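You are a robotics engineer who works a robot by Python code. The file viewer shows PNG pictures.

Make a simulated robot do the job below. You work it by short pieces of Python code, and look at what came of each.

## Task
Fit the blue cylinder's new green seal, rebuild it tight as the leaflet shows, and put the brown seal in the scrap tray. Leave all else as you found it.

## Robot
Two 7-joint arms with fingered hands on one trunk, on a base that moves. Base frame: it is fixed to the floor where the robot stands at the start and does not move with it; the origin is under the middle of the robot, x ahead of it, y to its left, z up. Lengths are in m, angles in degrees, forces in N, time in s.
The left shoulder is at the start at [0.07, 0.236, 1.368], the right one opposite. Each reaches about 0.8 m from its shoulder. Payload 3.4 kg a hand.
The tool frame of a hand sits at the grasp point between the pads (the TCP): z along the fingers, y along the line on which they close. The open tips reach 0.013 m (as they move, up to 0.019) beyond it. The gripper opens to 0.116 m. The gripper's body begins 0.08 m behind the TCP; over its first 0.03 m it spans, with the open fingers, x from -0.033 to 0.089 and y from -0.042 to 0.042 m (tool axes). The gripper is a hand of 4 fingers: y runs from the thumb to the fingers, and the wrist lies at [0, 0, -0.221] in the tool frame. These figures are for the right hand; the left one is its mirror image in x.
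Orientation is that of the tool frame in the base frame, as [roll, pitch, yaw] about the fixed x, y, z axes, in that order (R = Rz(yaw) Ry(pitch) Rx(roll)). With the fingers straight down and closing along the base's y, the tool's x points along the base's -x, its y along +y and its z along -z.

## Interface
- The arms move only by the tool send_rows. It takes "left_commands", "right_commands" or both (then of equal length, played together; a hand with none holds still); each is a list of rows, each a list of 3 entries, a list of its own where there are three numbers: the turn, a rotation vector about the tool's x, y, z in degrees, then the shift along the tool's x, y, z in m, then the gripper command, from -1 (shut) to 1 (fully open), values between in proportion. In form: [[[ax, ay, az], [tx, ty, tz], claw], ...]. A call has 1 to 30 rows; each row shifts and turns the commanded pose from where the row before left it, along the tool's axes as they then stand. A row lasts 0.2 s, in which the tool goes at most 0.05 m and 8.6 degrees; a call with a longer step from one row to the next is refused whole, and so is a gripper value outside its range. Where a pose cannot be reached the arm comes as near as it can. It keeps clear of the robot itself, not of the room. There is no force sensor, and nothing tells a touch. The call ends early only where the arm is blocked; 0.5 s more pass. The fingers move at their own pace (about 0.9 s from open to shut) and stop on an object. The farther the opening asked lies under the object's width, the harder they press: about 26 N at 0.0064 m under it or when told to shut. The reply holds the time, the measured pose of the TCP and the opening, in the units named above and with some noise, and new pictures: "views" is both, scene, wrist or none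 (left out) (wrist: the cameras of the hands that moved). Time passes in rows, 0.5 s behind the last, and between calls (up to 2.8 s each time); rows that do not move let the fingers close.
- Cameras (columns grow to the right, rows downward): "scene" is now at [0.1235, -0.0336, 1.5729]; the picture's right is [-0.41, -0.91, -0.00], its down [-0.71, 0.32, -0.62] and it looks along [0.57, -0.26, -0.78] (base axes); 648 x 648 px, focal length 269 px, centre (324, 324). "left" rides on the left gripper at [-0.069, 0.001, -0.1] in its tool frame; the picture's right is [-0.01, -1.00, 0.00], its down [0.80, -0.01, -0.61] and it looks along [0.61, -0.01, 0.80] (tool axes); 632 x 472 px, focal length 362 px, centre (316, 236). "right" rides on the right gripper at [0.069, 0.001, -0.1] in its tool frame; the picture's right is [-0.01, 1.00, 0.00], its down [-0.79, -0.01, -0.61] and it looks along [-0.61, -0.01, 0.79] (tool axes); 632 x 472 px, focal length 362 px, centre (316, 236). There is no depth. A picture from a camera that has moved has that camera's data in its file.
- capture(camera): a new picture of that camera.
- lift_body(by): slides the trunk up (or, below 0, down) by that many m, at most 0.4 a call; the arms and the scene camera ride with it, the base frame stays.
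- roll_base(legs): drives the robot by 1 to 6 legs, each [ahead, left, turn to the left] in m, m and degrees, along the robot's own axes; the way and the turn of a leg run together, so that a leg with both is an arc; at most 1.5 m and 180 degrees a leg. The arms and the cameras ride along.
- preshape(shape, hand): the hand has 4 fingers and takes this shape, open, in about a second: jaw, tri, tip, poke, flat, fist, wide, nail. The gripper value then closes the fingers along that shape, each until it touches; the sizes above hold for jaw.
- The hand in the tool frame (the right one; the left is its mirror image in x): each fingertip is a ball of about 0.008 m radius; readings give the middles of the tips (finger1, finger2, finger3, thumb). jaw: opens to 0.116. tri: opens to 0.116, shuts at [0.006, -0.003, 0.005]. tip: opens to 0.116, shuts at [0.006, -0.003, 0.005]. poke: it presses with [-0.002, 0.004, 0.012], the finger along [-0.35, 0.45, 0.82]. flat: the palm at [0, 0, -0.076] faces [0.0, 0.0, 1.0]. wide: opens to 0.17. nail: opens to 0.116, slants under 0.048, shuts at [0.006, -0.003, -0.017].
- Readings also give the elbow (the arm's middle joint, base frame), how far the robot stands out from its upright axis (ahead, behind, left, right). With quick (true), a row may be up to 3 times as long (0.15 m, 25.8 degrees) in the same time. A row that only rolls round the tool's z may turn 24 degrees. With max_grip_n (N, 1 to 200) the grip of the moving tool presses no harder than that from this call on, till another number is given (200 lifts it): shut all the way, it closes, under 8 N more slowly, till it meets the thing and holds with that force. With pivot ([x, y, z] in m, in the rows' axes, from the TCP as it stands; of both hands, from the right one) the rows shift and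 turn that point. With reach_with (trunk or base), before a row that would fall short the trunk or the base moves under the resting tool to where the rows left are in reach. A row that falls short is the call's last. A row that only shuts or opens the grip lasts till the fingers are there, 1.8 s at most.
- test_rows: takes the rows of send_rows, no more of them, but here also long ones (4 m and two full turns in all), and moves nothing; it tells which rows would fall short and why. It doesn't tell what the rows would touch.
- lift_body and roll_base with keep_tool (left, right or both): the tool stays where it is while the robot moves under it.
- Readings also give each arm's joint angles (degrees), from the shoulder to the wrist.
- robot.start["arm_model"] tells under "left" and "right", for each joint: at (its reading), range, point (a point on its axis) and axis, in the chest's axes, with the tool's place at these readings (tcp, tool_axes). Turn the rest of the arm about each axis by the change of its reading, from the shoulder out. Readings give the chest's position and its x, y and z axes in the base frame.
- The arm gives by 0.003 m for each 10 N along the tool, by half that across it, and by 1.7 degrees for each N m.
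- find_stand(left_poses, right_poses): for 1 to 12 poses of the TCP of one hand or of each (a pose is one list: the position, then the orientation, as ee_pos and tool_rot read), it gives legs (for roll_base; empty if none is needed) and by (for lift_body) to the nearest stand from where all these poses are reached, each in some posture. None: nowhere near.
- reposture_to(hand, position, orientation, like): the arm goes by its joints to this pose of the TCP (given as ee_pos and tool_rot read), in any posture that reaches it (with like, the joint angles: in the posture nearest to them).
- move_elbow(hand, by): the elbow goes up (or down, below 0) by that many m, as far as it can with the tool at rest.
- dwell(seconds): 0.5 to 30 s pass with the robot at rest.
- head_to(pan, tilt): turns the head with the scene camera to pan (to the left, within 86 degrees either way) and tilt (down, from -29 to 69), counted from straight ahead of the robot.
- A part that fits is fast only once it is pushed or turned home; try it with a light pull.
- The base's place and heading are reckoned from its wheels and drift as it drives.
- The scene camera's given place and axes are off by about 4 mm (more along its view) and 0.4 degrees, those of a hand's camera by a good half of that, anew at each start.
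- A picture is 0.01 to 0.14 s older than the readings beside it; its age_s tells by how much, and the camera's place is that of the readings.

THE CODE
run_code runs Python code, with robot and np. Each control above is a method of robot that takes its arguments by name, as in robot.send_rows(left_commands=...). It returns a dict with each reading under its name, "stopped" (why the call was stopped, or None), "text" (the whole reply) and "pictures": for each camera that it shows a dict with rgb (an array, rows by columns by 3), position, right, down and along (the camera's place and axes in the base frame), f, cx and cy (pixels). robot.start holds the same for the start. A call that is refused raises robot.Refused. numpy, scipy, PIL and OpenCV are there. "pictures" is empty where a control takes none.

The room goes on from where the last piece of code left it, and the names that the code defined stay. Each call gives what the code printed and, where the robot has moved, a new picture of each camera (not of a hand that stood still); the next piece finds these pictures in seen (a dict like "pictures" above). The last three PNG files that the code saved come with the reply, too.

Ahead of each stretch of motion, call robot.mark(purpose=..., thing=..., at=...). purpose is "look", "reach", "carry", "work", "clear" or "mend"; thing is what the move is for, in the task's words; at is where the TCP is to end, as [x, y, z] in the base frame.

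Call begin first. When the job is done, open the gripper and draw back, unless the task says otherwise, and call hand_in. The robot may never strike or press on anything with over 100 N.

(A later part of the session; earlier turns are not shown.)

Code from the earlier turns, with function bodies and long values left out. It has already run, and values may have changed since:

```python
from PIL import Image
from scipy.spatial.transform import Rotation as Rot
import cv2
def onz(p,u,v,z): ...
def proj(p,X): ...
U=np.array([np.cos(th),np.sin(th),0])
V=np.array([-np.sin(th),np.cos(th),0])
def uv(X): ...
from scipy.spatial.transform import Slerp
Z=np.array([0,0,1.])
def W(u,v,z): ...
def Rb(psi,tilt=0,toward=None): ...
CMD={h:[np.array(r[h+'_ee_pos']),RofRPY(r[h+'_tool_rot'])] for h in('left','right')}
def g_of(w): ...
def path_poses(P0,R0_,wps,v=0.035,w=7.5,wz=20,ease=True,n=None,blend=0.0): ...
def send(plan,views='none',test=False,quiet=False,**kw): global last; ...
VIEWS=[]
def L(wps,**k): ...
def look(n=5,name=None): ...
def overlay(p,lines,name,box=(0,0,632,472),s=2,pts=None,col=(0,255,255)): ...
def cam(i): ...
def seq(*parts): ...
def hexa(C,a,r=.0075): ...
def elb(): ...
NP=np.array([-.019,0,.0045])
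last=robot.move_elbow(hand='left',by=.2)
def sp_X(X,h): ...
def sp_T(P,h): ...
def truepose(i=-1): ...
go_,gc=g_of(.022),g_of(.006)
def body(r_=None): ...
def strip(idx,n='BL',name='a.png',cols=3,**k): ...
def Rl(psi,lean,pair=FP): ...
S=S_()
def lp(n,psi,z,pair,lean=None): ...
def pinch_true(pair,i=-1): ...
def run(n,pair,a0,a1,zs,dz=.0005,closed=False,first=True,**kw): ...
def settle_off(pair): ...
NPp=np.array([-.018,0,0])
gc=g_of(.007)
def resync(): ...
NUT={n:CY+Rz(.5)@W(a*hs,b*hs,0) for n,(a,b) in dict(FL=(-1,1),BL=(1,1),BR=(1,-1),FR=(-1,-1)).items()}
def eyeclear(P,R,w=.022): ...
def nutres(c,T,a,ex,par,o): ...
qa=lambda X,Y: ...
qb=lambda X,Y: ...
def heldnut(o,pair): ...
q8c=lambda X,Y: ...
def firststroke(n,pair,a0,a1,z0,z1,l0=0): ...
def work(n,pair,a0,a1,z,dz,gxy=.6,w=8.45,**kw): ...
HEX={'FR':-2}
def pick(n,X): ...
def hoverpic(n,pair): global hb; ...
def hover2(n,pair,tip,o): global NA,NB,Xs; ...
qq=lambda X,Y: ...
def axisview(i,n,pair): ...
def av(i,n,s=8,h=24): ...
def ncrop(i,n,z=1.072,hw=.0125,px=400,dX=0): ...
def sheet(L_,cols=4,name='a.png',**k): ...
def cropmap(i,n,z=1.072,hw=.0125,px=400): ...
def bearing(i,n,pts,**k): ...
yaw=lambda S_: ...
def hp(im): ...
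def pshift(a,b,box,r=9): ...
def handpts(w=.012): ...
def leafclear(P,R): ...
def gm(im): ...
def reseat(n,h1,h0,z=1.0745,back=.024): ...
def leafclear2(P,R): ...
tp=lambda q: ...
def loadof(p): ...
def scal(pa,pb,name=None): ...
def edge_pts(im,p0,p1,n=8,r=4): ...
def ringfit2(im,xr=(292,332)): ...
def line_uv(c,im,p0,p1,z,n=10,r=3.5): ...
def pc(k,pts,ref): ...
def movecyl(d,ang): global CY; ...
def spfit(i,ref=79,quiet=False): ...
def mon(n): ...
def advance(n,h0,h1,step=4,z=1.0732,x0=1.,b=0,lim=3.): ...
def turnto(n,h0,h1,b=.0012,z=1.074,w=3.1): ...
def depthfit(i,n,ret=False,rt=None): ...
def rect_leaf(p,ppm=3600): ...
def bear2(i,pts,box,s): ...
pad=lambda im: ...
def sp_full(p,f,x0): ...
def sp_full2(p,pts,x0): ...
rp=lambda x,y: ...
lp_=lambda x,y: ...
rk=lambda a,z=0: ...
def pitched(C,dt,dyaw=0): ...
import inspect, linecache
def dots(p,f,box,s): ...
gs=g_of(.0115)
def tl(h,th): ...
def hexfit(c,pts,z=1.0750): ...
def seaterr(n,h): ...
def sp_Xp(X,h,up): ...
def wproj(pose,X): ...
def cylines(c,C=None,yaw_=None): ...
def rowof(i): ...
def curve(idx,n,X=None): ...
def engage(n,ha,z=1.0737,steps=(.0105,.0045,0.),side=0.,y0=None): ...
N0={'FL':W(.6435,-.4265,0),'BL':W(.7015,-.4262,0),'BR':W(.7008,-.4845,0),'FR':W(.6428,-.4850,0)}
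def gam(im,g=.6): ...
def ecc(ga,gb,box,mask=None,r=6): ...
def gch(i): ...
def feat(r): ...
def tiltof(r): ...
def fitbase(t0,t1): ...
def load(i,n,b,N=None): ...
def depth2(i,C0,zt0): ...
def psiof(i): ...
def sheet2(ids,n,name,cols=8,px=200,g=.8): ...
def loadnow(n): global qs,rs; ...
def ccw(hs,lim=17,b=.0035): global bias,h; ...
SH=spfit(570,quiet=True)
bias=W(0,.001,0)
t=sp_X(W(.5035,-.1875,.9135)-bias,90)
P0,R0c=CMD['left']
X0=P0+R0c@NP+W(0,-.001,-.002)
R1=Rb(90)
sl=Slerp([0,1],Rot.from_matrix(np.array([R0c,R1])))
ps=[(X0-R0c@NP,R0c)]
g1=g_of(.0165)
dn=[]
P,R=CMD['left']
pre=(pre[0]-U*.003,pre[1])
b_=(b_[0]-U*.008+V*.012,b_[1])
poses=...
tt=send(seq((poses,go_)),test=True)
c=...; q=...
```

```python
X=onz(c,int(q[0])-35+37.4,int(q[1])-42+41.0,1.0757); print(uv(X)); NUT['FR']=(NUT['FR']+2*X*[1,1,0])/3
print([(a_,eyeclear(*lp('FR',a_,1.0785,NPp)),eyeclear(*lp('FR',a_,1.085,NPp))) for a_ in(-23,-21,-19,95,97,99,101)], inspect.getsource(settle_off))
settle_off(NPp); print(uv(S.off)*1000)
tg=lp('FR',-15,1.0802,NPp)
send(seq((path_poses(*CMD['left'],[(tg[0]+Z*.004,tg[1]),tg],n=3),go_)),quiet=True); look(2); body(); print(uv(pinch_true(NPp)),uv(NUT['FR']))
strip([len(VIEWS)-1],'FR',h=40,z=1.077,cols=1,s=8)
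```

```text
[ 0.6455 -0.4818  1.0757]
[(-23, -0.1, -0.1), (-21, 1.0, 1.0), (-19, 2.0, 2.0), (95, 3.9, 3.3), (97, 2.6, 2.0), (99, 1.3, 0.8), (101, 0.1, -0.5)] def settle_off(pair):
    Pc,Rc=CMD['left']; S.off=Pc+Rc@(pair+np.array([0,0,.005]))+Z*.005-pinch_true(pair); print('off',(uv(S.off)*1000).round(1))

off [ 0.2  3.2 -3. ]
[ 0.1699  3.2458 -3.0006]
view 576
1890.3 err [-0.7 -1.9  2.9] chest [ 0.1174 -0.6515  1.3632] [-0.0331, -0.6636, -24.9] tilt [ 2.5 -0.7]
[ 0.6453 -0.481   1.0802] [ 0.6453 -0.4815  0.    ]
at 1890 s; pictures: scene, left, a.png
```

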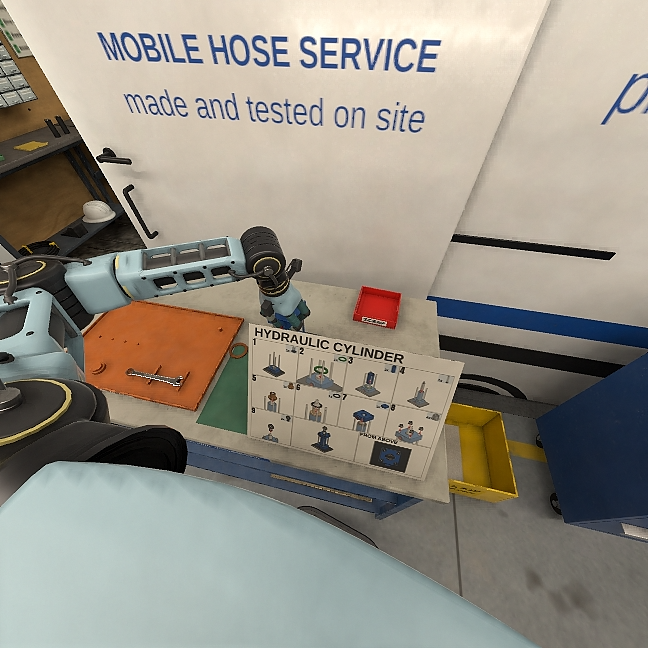

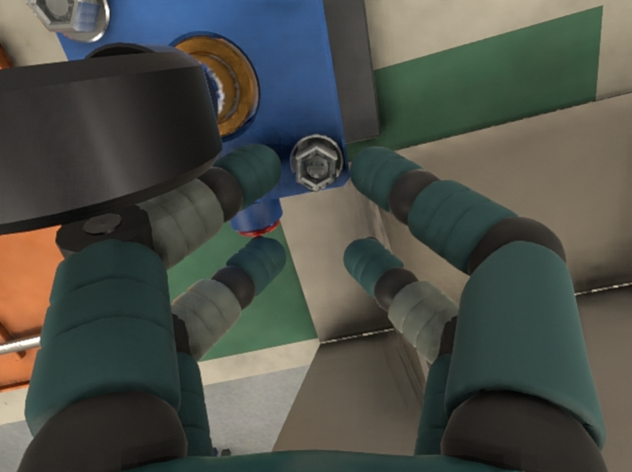

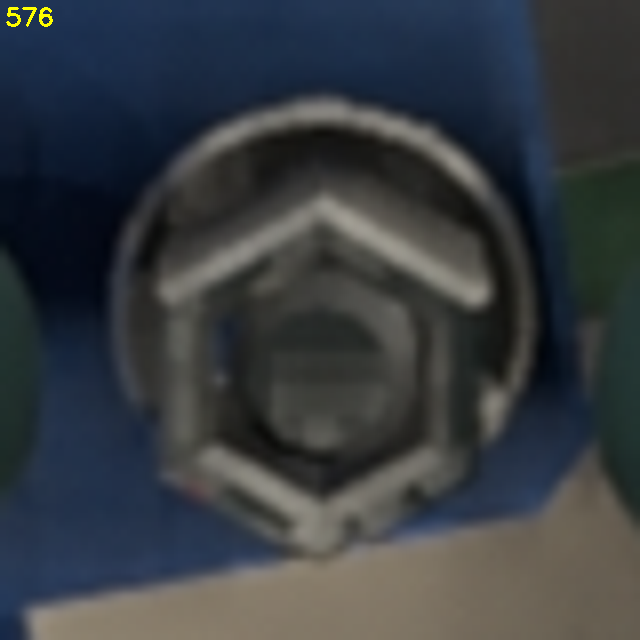

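```python
robot.mark(purpose='mend',thing='front-right flange nut, unscrew it to start it afresh',at=[float(x) for x in lp('FR',99,1.084,NPp)[0]])
io,ic=run('FR',NPp,-15,99,[1.0786],closed=True,dz=.0003,max_grip_n=14)
io2,ic2=run('FR',NPp,-21,99,[1.0788+.0004*k for k in range(4)],first=False,dz=.0005); strip(io+io2+ic+ic2,'FR',h=32,z=1.078,cols=4,s=6); UNS=io+io2
```

```text
t 1895.2 off [ 0.2  2.9 -3. ] end [  -0.1    0.4 1077.9] gap 6.7 mid -0.2 tilt [ 2.8 -1.6]
view 577
view 578
  t 1903.9 off [ 1.6  1.7 -3.2] end [  -0.6   -0.6 1080. ] gap 10.1 mid -0.4 tilt [ 2.6 -1. ]
view 579
  t 1912.2 off [ 2.5  0.2 -2.6] end [   0.8    1.  1080.3] gap 8.5 mid 2.0 tilt [ 2.2 -1. ]
view 580
  t 1920.1 off [ 2.4 -0.  -3.6] end [   0.6    0.4 1079. ] gap 8.7 mid 0.8 tilt [ 2.7 -0.5]
view 581
  t 1929.0 off [ 2.1 -0.2 -3.7] end [   0.1    0.9 1079.7] gap 7.8 mid -0.1 tilt [ 2.6 -0.9]
view 582
at 1929 s; pictures: scene, left, a.png
```

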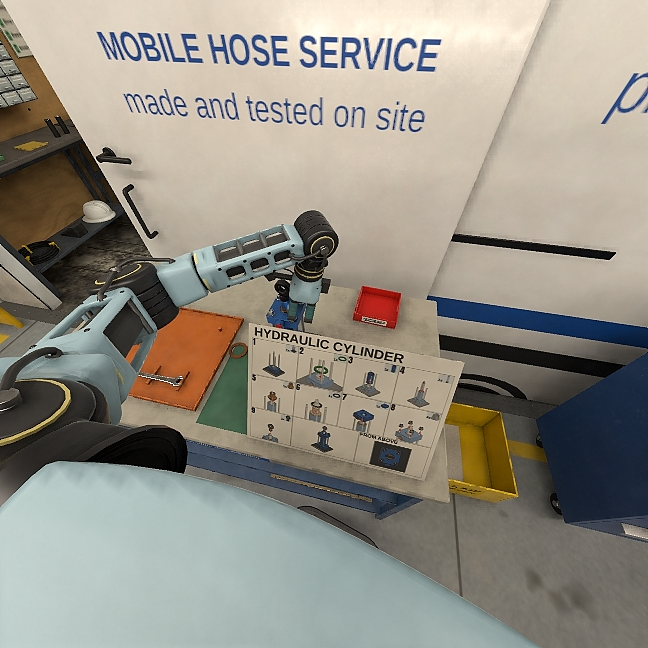

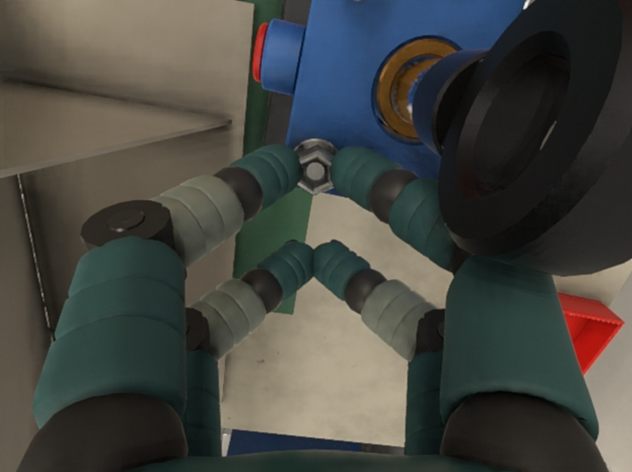

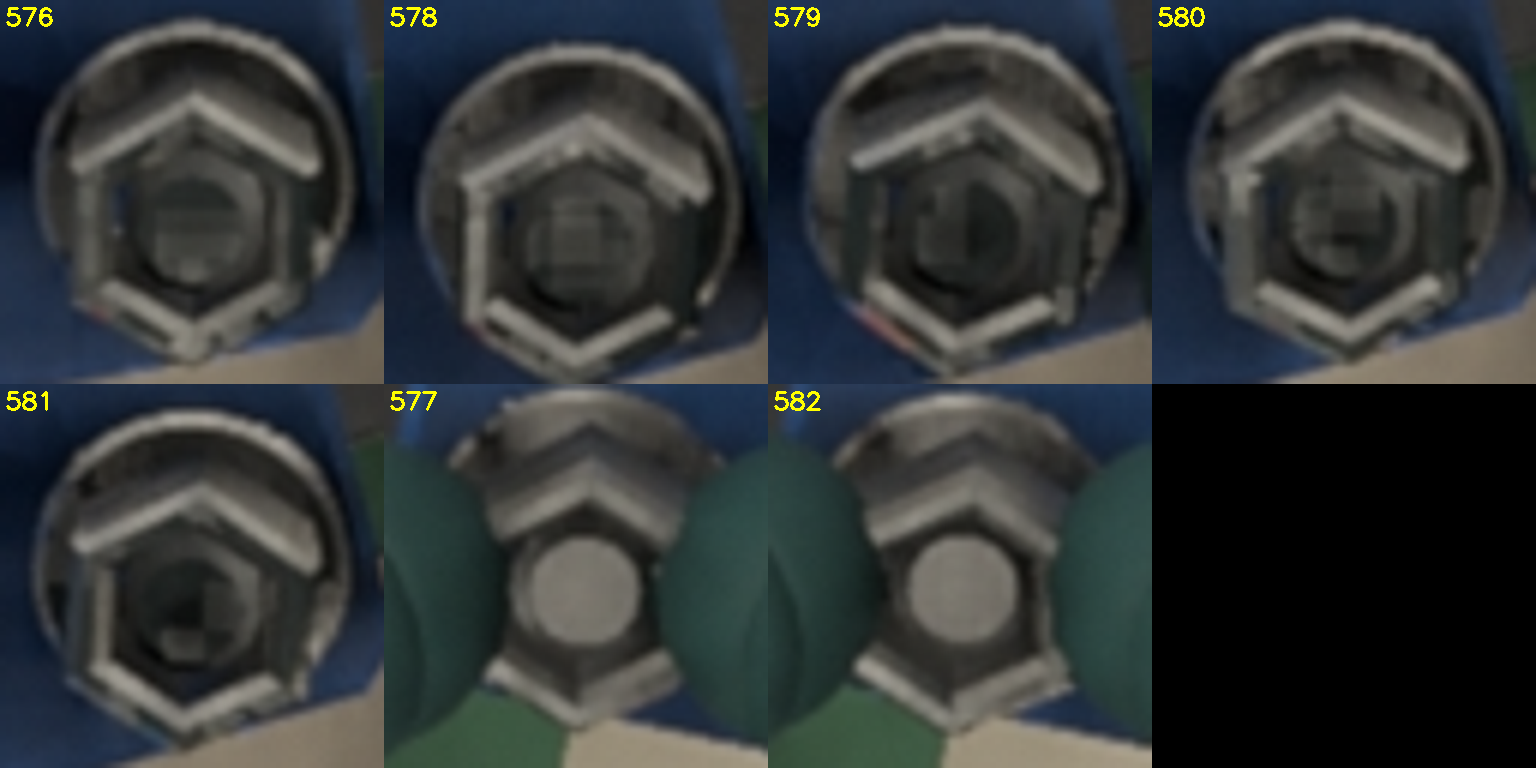

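```python
io,ic=run('FR',NPp,-21,99,[1.0803+.00042*k for k in range(8)],first=False,dz=.0005,closed=True); UNS+=io; strip(ic,'FR',h=32,z=1.080,cols=4,s=6)
print([tuple(float(v) for v in depth2(i,NUT['FR'],0)) for i in [577,582]+ic])
```

```text
view 583
  t 1937.2 off [ 2.5  0.2 -3.3] end [  -0.6    1.  1081.6] gap 7.3 mid 0.1 tilt [ 2.9 -0.4]
view 584
view 585
  t 1945.2 off [ 2.   0.9 -4.1] end [  -0.6   -0.6 1083. ] gap 7.4 mid -0.1 tilt [ 2.6 -1.4]
view 586
view 587
  t 1953.5 off [ 1.5 -0.5 -4.1] end [   0.5    0.6 1081. ] gap 6.0 mid -0.5 tilt [ 3.4 -1.1]
view 588
view 589
  t 1961.4 off [ 2.  -0.3 -4.6] end [  -0.3   -0.1 1082.1] gap 6.6 mid 0.3 tilt [ 3.4 -1.2]
view 590
view 591
  t 1969.2 off [ 2.2 -0.3 -3.6] end [  -0.5    1.5 1082.1] gap 8.4 mid -0.6 tilt [ 3.4 -1.6]
view 592
view 593
  t 1977.4 off [ 2.5 -0.7 -3.7] end [  -0.3    0.5 1082.4] gap 7.7 mid -0.1 tilt [ 2.7 -1.4]
view 594
view 595
  t 1986.0 off [ 3.4 -0.9 -3.6] end [   0.3    2.  1083.1] gap 9.0 mid -0.5 tilt [ 2.5 -0.9]
view 596
view 597
  t 1993.9 off [ 3.5 -1.2 -3.9] end [   0.5    0.6 1082.9] gap 8.4 mid -0.5 tilt [ 2.5 -1.2]
view 598
[(577.0, 37.0, 1.6, -0.46, 2.117, 32.0), (582.0, 35.0, 3.12, -0.62, 2.085, 39.0), (584.0, 34.0, 3.7, -0.6, 2.139, 33.0), (586.0, 35.0, 5.75, 0.26, 2.324, 25.0), (588.0, 33.0, 4.45, -0.61, 2.166, 33.0), (590.0, 37.0, 5.24, -0.73, 2.254, 33.0), (592.0, 35.0, 5.09, -0.77, 2.217, 38.0), (594.0, 36.0, 5.92, -0.63, 2.292, 26.0), (596.0, 31.0, 6.08, -0.91, 2.364, 29.0), (598.0, 37.0, 6.37, -0.54, 2.372, 34.0)]
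at 1994 s; pictures: scene, a.png
```

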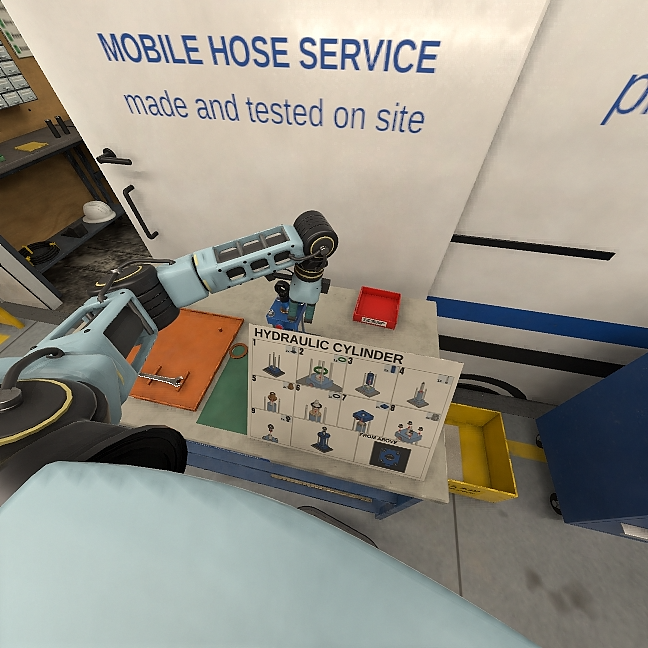

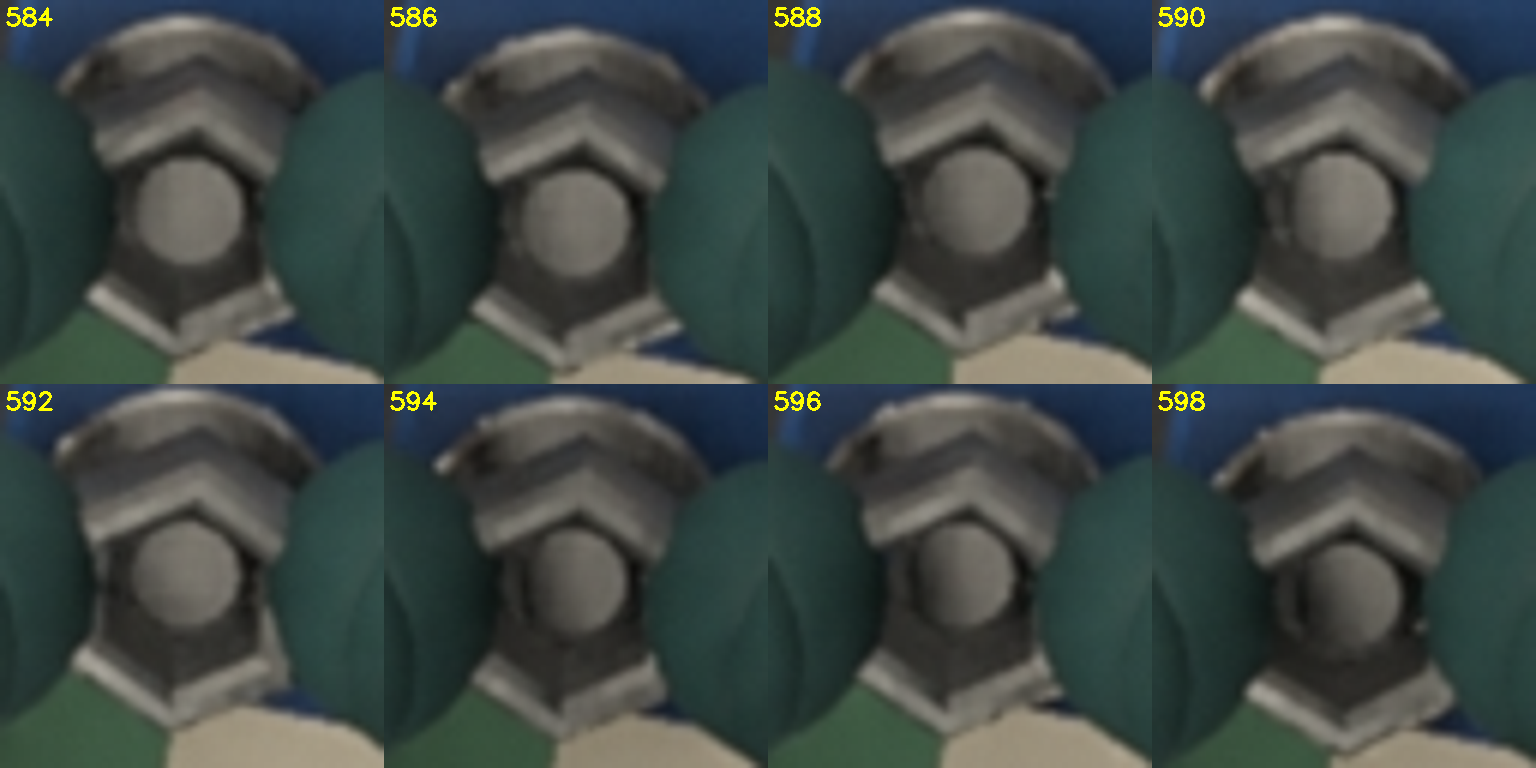

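```python
io,ic=run('FR',NPp,-21,99,[1.0836],first=False,dz=.0005,closed=True); UNS+=io
P,R=CMD['left']; L([(P+Z*.0025,R)],n=2,quiet=True); look(2); body(); print(last['left_fingertips']); i=len(VIEWS)-1
strip(ic+[i],'FR',h=36,z=1.081,cols=2,s=7); print([tuple(float(v) for v in depth2(k,NUT['FR'],0)) for k in ic+[i]],[uv(pinch_true(NPp,k)).round(4) for k in ic+[i]])
```

```text
view 599
  t 2001.7 off [ 3.2 -1.5 -3.5] end [  -0.7   -0.2 1084.5] gap 8.0 mid -0.2 tilt [ 2.7 -1.1]
view 600
view 601
2002.5 err [-3.1  2.6  3.7] chest [ 0.1172 -0.6517  1.3624] [-0.0331, -0.6636, -24.9] tilt [ 2.7 -1.2]
[[-0.0191, 0.0118, 0.0034], [0.019, 0.0058, 0.002], [0.0188, -0.0051, 0.002], [-0.0192, -0.0122, 0.0042]]
[(600.0, 19.0, -3.86, -1.0, 2.004, 19.0), (601.0, 47.0, -8.0, 1.41, 2.086, 15.0)] [array([ 0.6437, -0.4807,  1.0841]), array([ 0.6443, -0.4807,  1.0867])]
at 2002 s; pictures: scene, left, a.png
```

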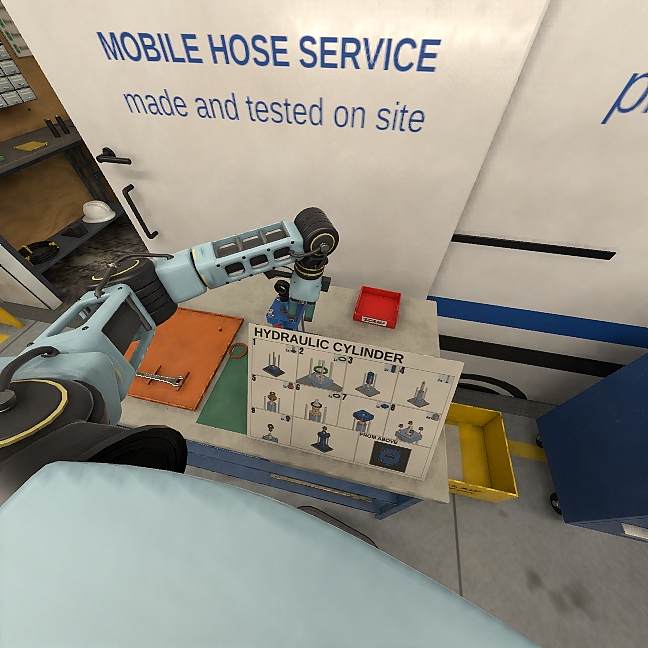

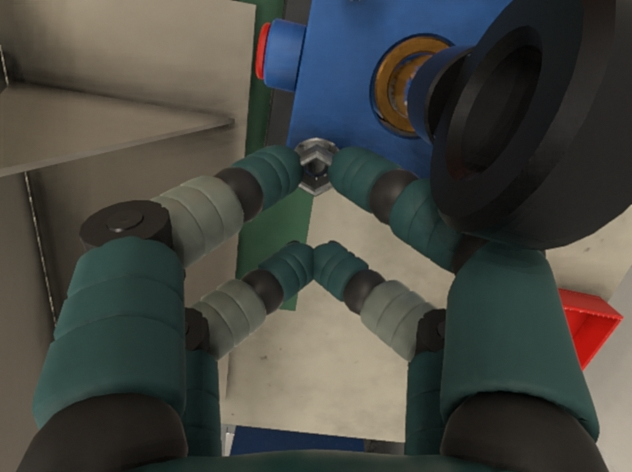

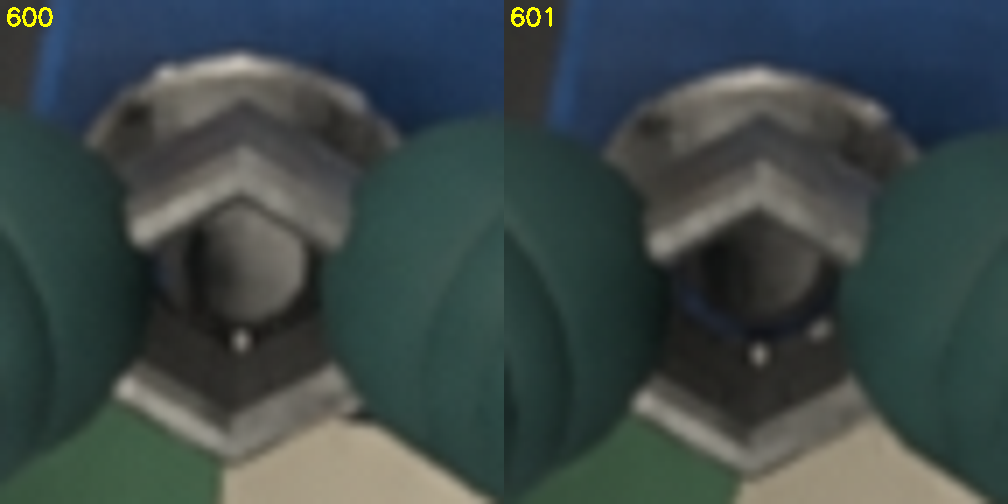

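```python
robot.mark(purpose='mend',thing='front-right flange nut, start it afresh on its stud',at=[float(x) for x in lp('FR',-21,1.0835,NPp)[0]])
P,R=CMD['left']; d=(NUT['FR']-pinch_true(NPp))*[1,1,0]*.6
send(seq(([(P-Z*.0015+d*.5,R),(P-Z*.0028+d,R)],gc),([(P-Z*.0028+d,R)],go_)),quiet=True); p=look(8); body(); i=len(VIEWS)-1
strip([598,600,i],'FR',h=36,z=1.081,cols=3,s=7); print(depth2(i,NUT['FR'],0),uv(pinch_true(NPp)).round(4))
```

```text
view 602
2004.2 err [-3.3  1.6  2.6] chest [ 0.1173 -0.6516  1.3625] [-0.0331, -0.6636, -24.9] tilt [ 2.7 -1.2]
(602, 38, 5.16, 0.48, np.float64(1.995), 52) [ 0.6451 -0.4815  1.0838]
at 2004 s; pictures: scene, left, a.png
```

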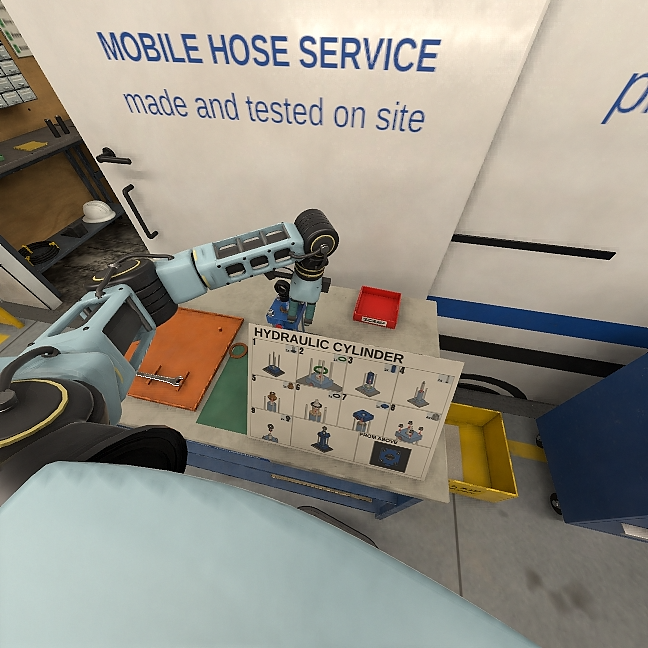

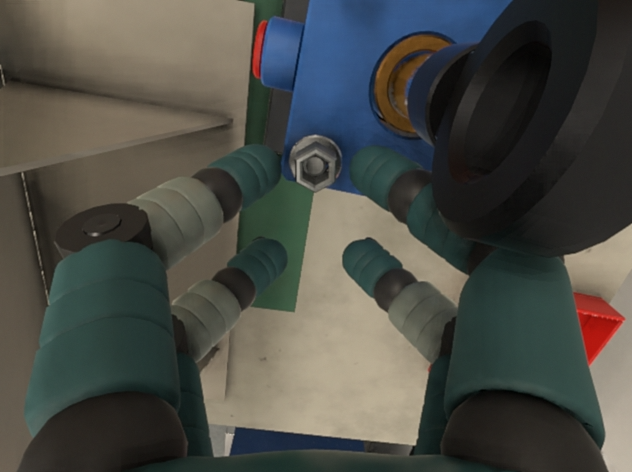

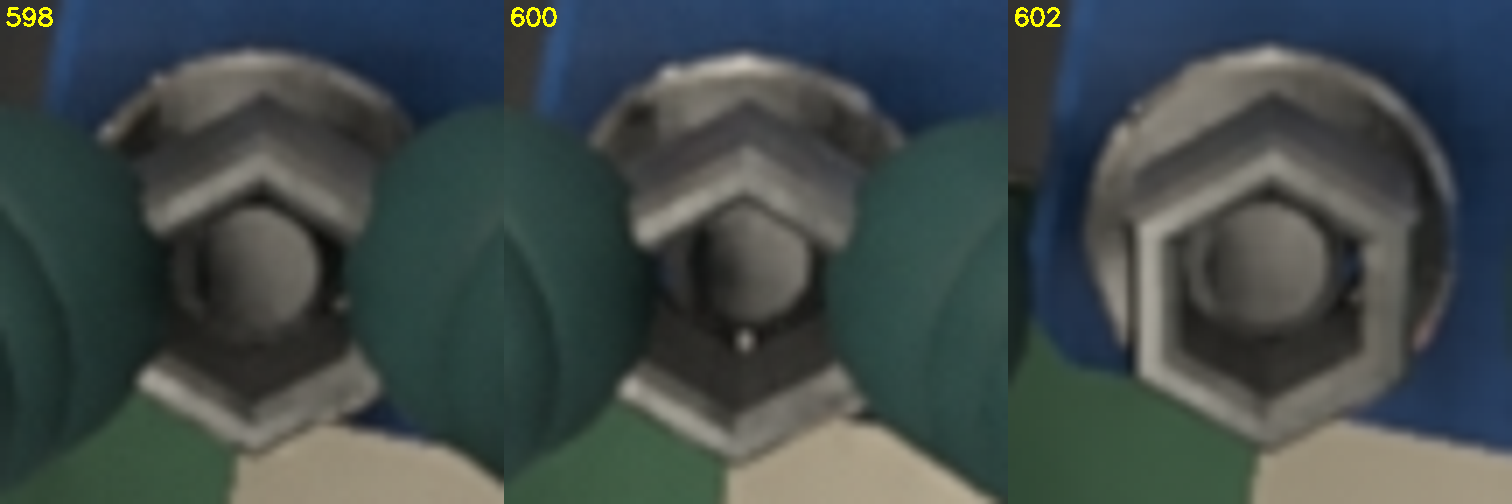

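```python
def rawcrop(i,C,s=9,h=26):
    VIEWS[i].setdefault('load',20); c=cam(i); q=proj(c,C*[1,1,0]+Z*1.079); x0,y0=int(q[0])-h,int(q[1])-h-2
    im=gam(overlay(VIEWS[i],[],None,(x0,y0,x0+2*h,y0+2*h+4),s),.7).copy(); cv2.putText(im,str(i),(5,25),cv2.FONT_HERSHEY_SIMPLEX,.8,(255,255,0),2); return im,(x0,y0)
LL=[(296,N0['FR']),(297,N0['FR']),(325,W(.6425,-.4262,0)),(602,NUT['FR']),(599,NUT['FR']),(211,N0['FR'])]
CR=[rawcrop(i,C) for i,C in LL]; print([c_[1] for c_ in CR])
Image.fromarray(np.vstack([np.hstack([c_[0] for c_ in CR[k:k+3]]) for k in(0,3)])).save('a.png')
```

```text
[(288, 141), (281, 142), (289, 138), (288, 140), (290, 141), (294, 139)]
at 2004 s; pictures: a.png
```

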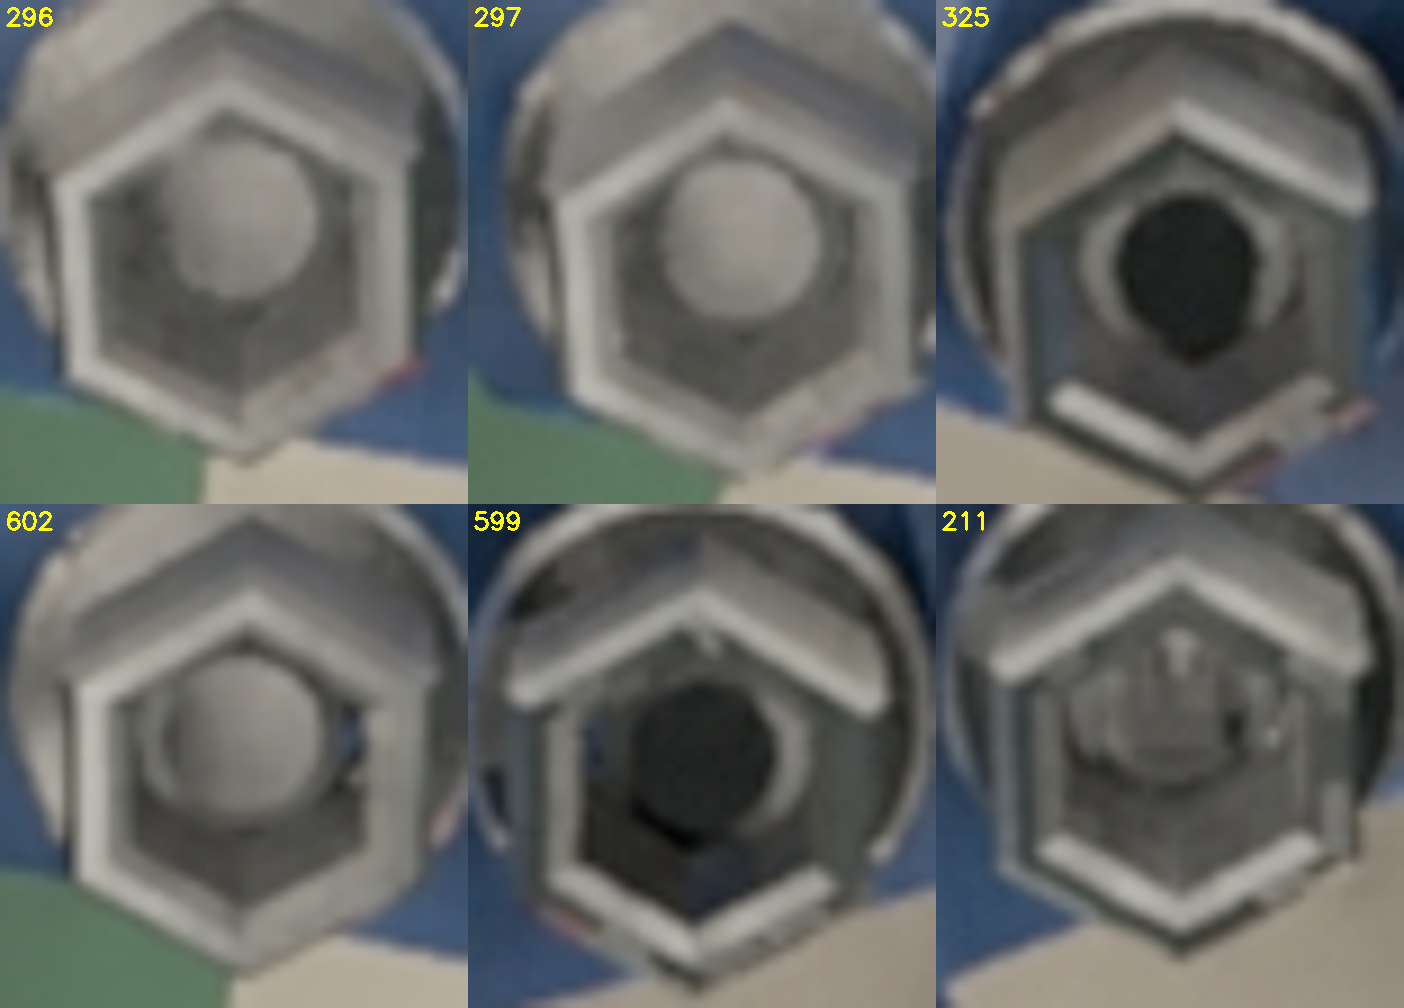

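```python
def mdepth(i,org,s,top,bot,st,sb,zs=1.0739):
    c=cam(i); f=lambda p:(org[0]+p[0]/s,org[1]+p[1]/s)
    Xs=(onz(c,*f(st),zs)+onz(c,*f(sb),zs))/2; o=c['P']+c['R']@np.array([-.069,0,-.1]); best=[]
    for d in np.arange(0,.011,.00005):
        A,B=onz(c,*f(top),zs+d),onz(c,*f(bot),zs+d); hd=(Xs-o)*[1,1,0]; hd/=np.linalg.norm(hd); best.append((abs(((A+B)/2-Xs)@hd),d,np.linalg.norm(A-B)))
    b=min(best); print(i,'depth',round(b[1]*1000,2),'across corners',round(b[2]*1000,2),'angle',round(np.degrees(np.arctan2(np.linalg.norm((Xs-o)[:2]),(o-Xs)[2])),1),'stud',uv(Xs).round(4))
mdepth(296,(288,141),9,(228,78),(245,465),(238,140),(238,298))
mdepth(297,(281,142),9,(727-468,98),(742-468,485),(742-468,160),(742-468,318))
mdepth(602,(288,140),9,(248,588-504),(243,975-504),(243,655-504),(243,815-504))
LL=[(k,NUT['FR']) for k in(577,582,594,596,598,600)]
CR=[rawcrop(i,C) for i,C in LL]; print([c_[1] for c_ in CR])
Image.fromarray(np.vstack([np.hstack([c_[0] for c_ in CR[k:k+3]]) for k in(0,3)])).save('a.png')
```

```text
296 depth 7.2 across corners 13.61 angle 14.5 stud [ 0.6428 -0.4851  1.0739]
297 depth 7.05 across corners 13.78 angle 15.1 stud [ 0.644  -0.4858  1.0739]
602 depth 6.5 across corners 13.77 angle 14.5 stud [ 0.6455 -0.4821  1.0739]
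[(289, 148), (289, 148), (290, 144), (290, 145), (288, 142), (292, 142)]
at 2004 s; pictures: a.png
```

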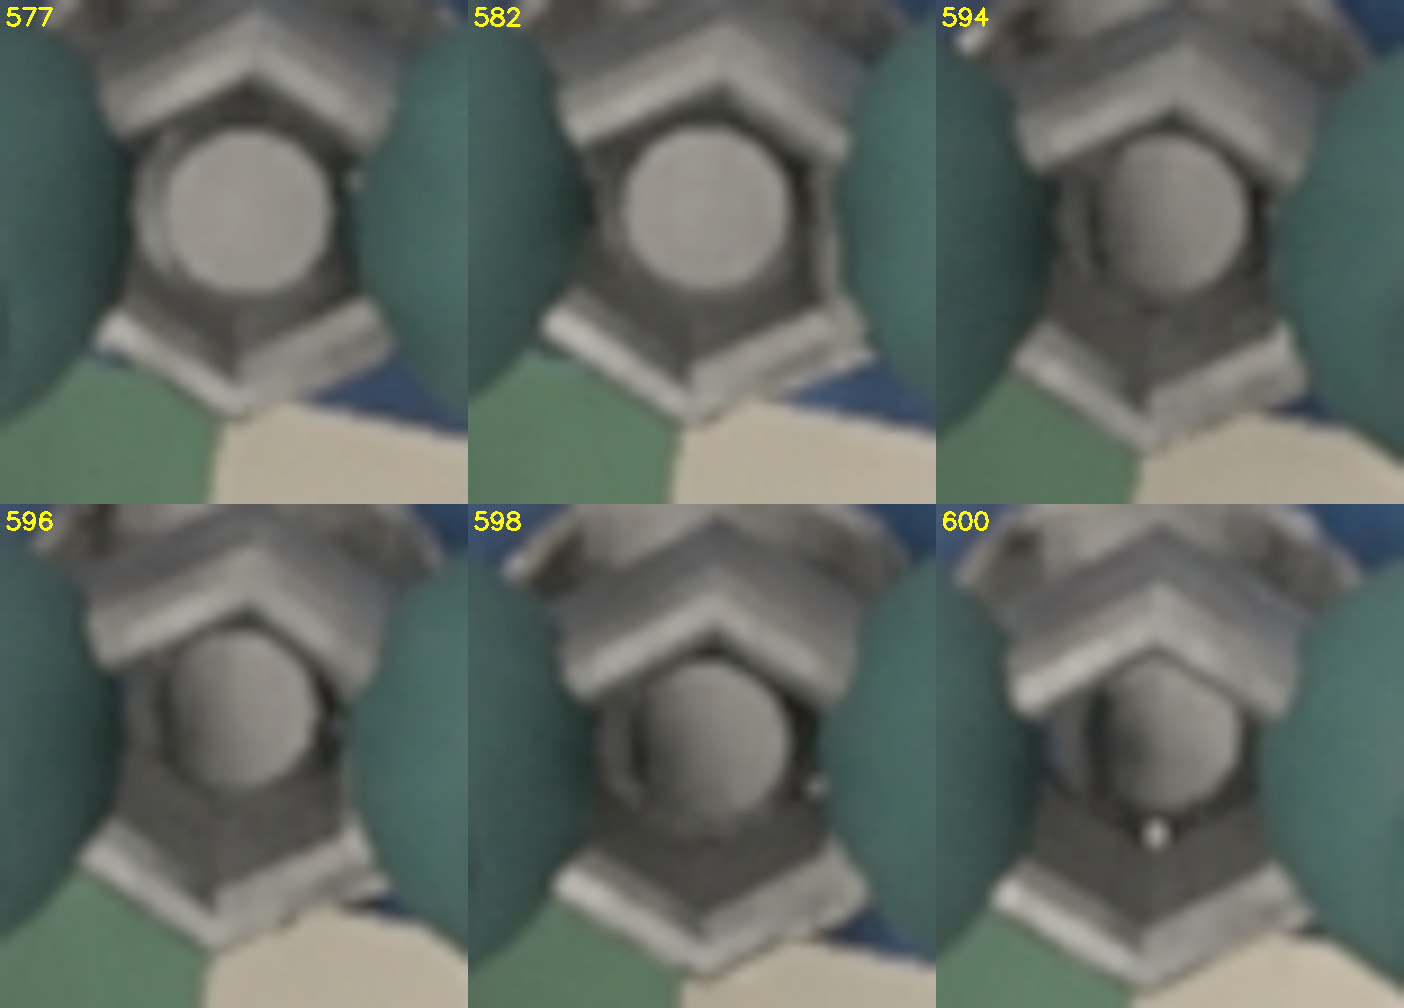

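```python
io,ic=run('FR',NPp,99,-21,[1.0838],dz=-.0002,max_grip_n=7)
io2,ic2=run('FR',NPp,99,-21,[1.0833,1.0829,1.0825],first=False,dz=-.0004,max_grip_n=14); RUN=io+io2
strip(RUN+ic+ic2,'FR',h=32,z=1.080,cols=3,s=7); print([tuple(float(v) for v in depth2(i,NUT['FR'],0)) for i in RUN])
```

```text
t 2008.7 off [ 3.7 -1.8 -3.4] end [   0.2   -0.2 1084.3] gap 9.3 mid 0.4 tilt [ 2.3 -0.5]
view 603
view 604
  t 2016.7 off [ 3.7 -2.1 -3. ] end [  -0.8   -0.5 1083. ] gap 8.1 mid 0.9 tilt [ 2.  -0.7]
view 605
  t 2024.6 off [ 3.9 -2.8 -2.7] end [  -1.    -0.5 1081.9] gap 8.5 mid -0.3 tilt [ 1.7 -0.2]
view 606
  t 2032.6 off [ 3.1 -2.4 -3.2] end [  -0.9    0.5 1082.4] gap 8.5 mid 0.3 tilt [ 1.5 -0.8]
view 607
[(602.0, 38.0, 5.16, 0.48, 1.995, 52.0), (604.0, 41.0, 7.22, -0.36, 2.356, 51.0), (605.0, 41.0, 6.51, -0.24, 2.31, 52.0), (606.0, 41.0, 6.6, -0.16, 2.233, 60.0)]
at 2033 s; pictures: scene, left, a.png
```

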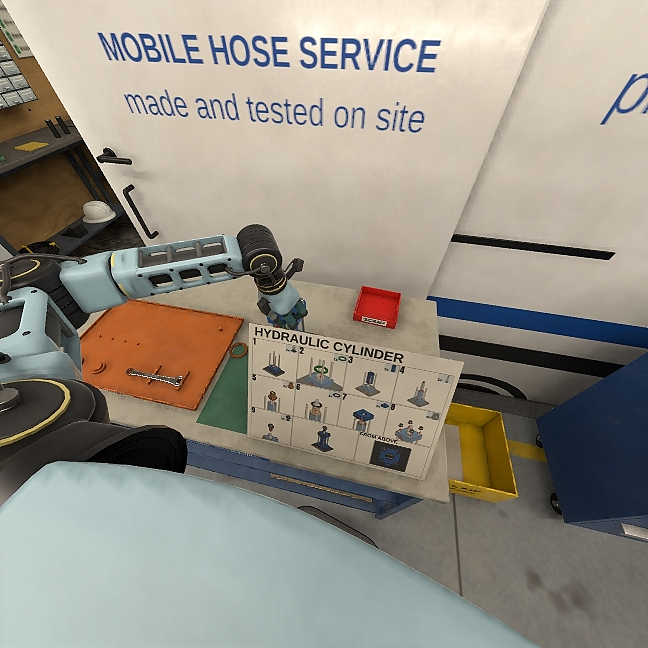

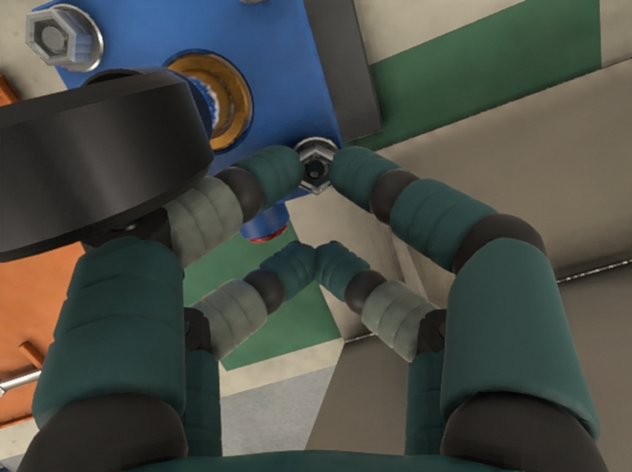

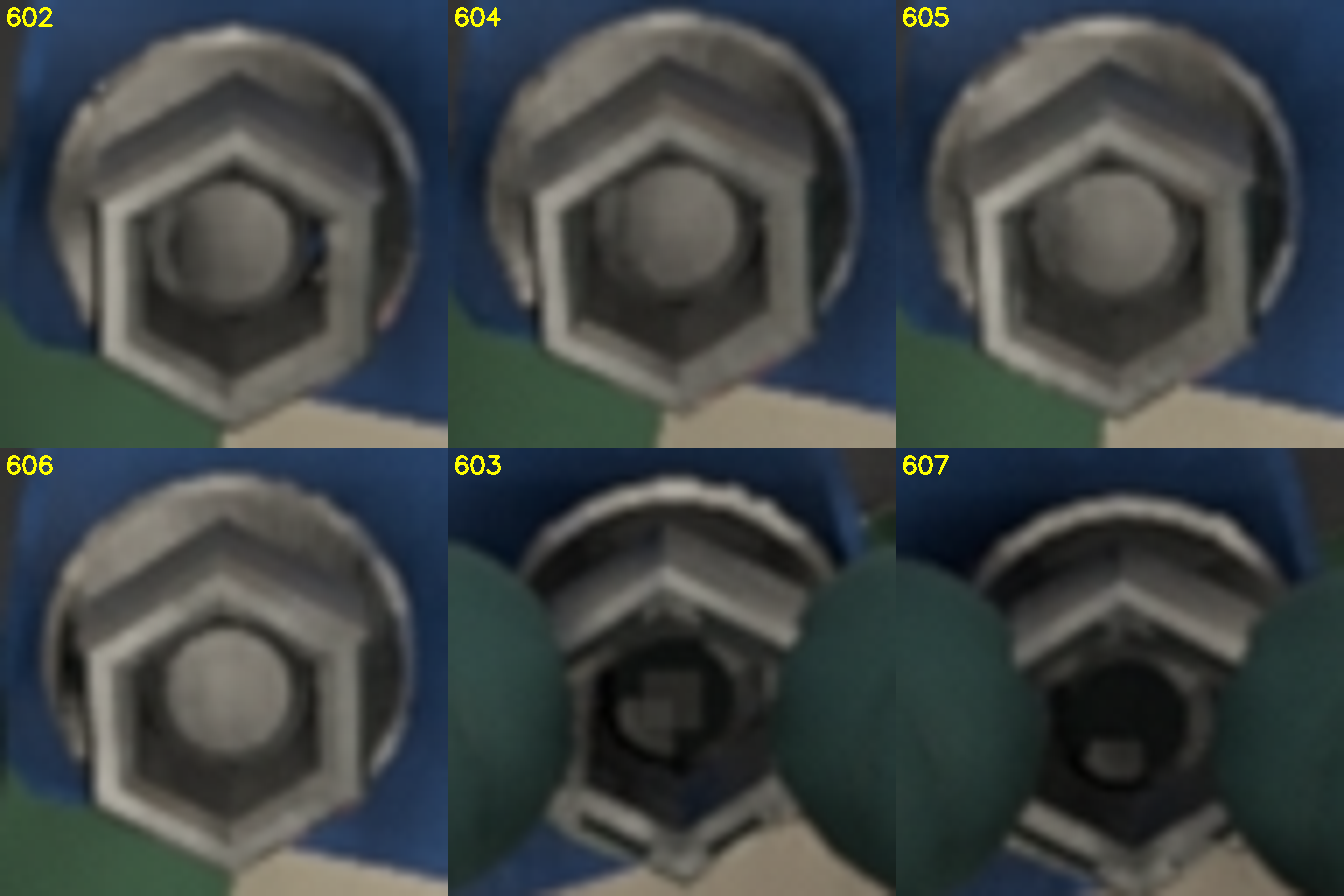

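```python
import inspect
robot.mark(purpose='work', thing='front right flange nut', at=[float(x) for x in (NUT['FR']*[1,1,0]+Z*1.08)])
io,ic=run('FR',NPp,101,-18,[1.0818,1.0814,1.0810,1.0806],first=False,dz=-.0004)
RUN+=io
for i in io: print(depth2(i,NUT['FR'],0))
strip(RUN,'FR',cols=4)
```

```text
view 608
  t 2040.5 off [ 3.1 -1.8 -3.5] end [   1.8    0.7 1081.4] gap 7.3 mid 0.1 tilt [ 1.9 -0.6]
view 609
  t 2048.1 off [ 2.6 -2.6 -3. ] end [  -1.    -0.2 1078.3] gap 7.2 mid 0.2 tilt [1.5 0.1]
view 610
  t 2056.1 off [ 1.5 -3.  -1.5] end [   0.5    0.1 1080.6] gap 7.2 mid -0.3 tilt [ 1.9 -0.3]
view 611
  t 2064.2 off [ 1.8 -3.  -1.6] end [   1.4   -1.  1078.8] gap 8.1 mid 0.8 tilt [1.7 0. ]
view 612
(608, 40, 6.05, -0.07, np.float64(2.264), 57)
(609, 43, 5.59, -0.08, np.float64(2.214), 65)
(610, 44, 5.35, -0.01, np.float64(2.205), 62)
(611, 45, 4.25, -0.14, np.float64(2.169), 51)
at 2064 s; pictures: scene, left
```

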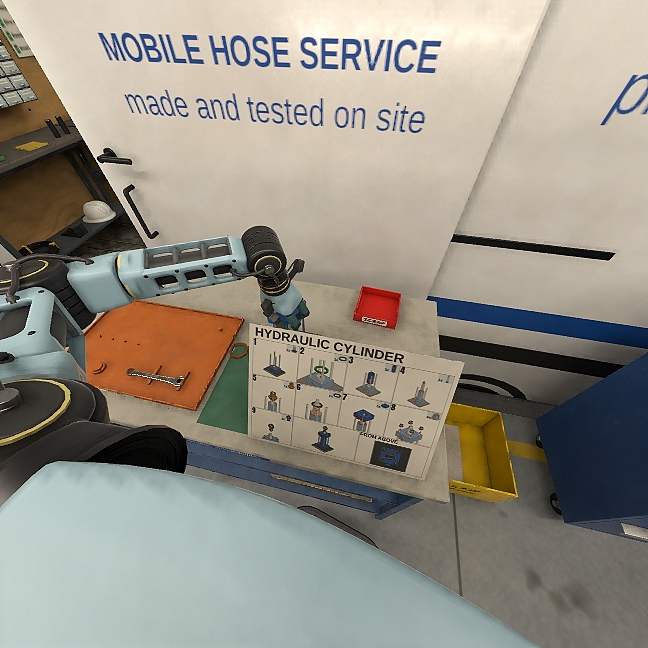

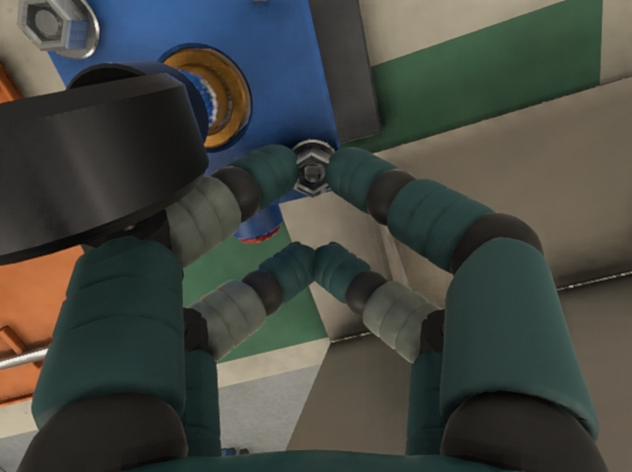

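View /tmp/a.png

```text
The path /tmp/a.png does not exist. Please provide a valid path.
```

```python
import os; print(os.getcwd(), os.listdir('.')[:20])
strip(RUN,'FR',cols=4,name='b.png')
```

```text
/workdir/runs/start0 ['now.json', '.link', '.new', 'a.png', '.mark', 'c.png', '.shown', 'printed.txt', 'pics', 'b.png']
at 2064 s; pictures: none, as the robot has not moved
```

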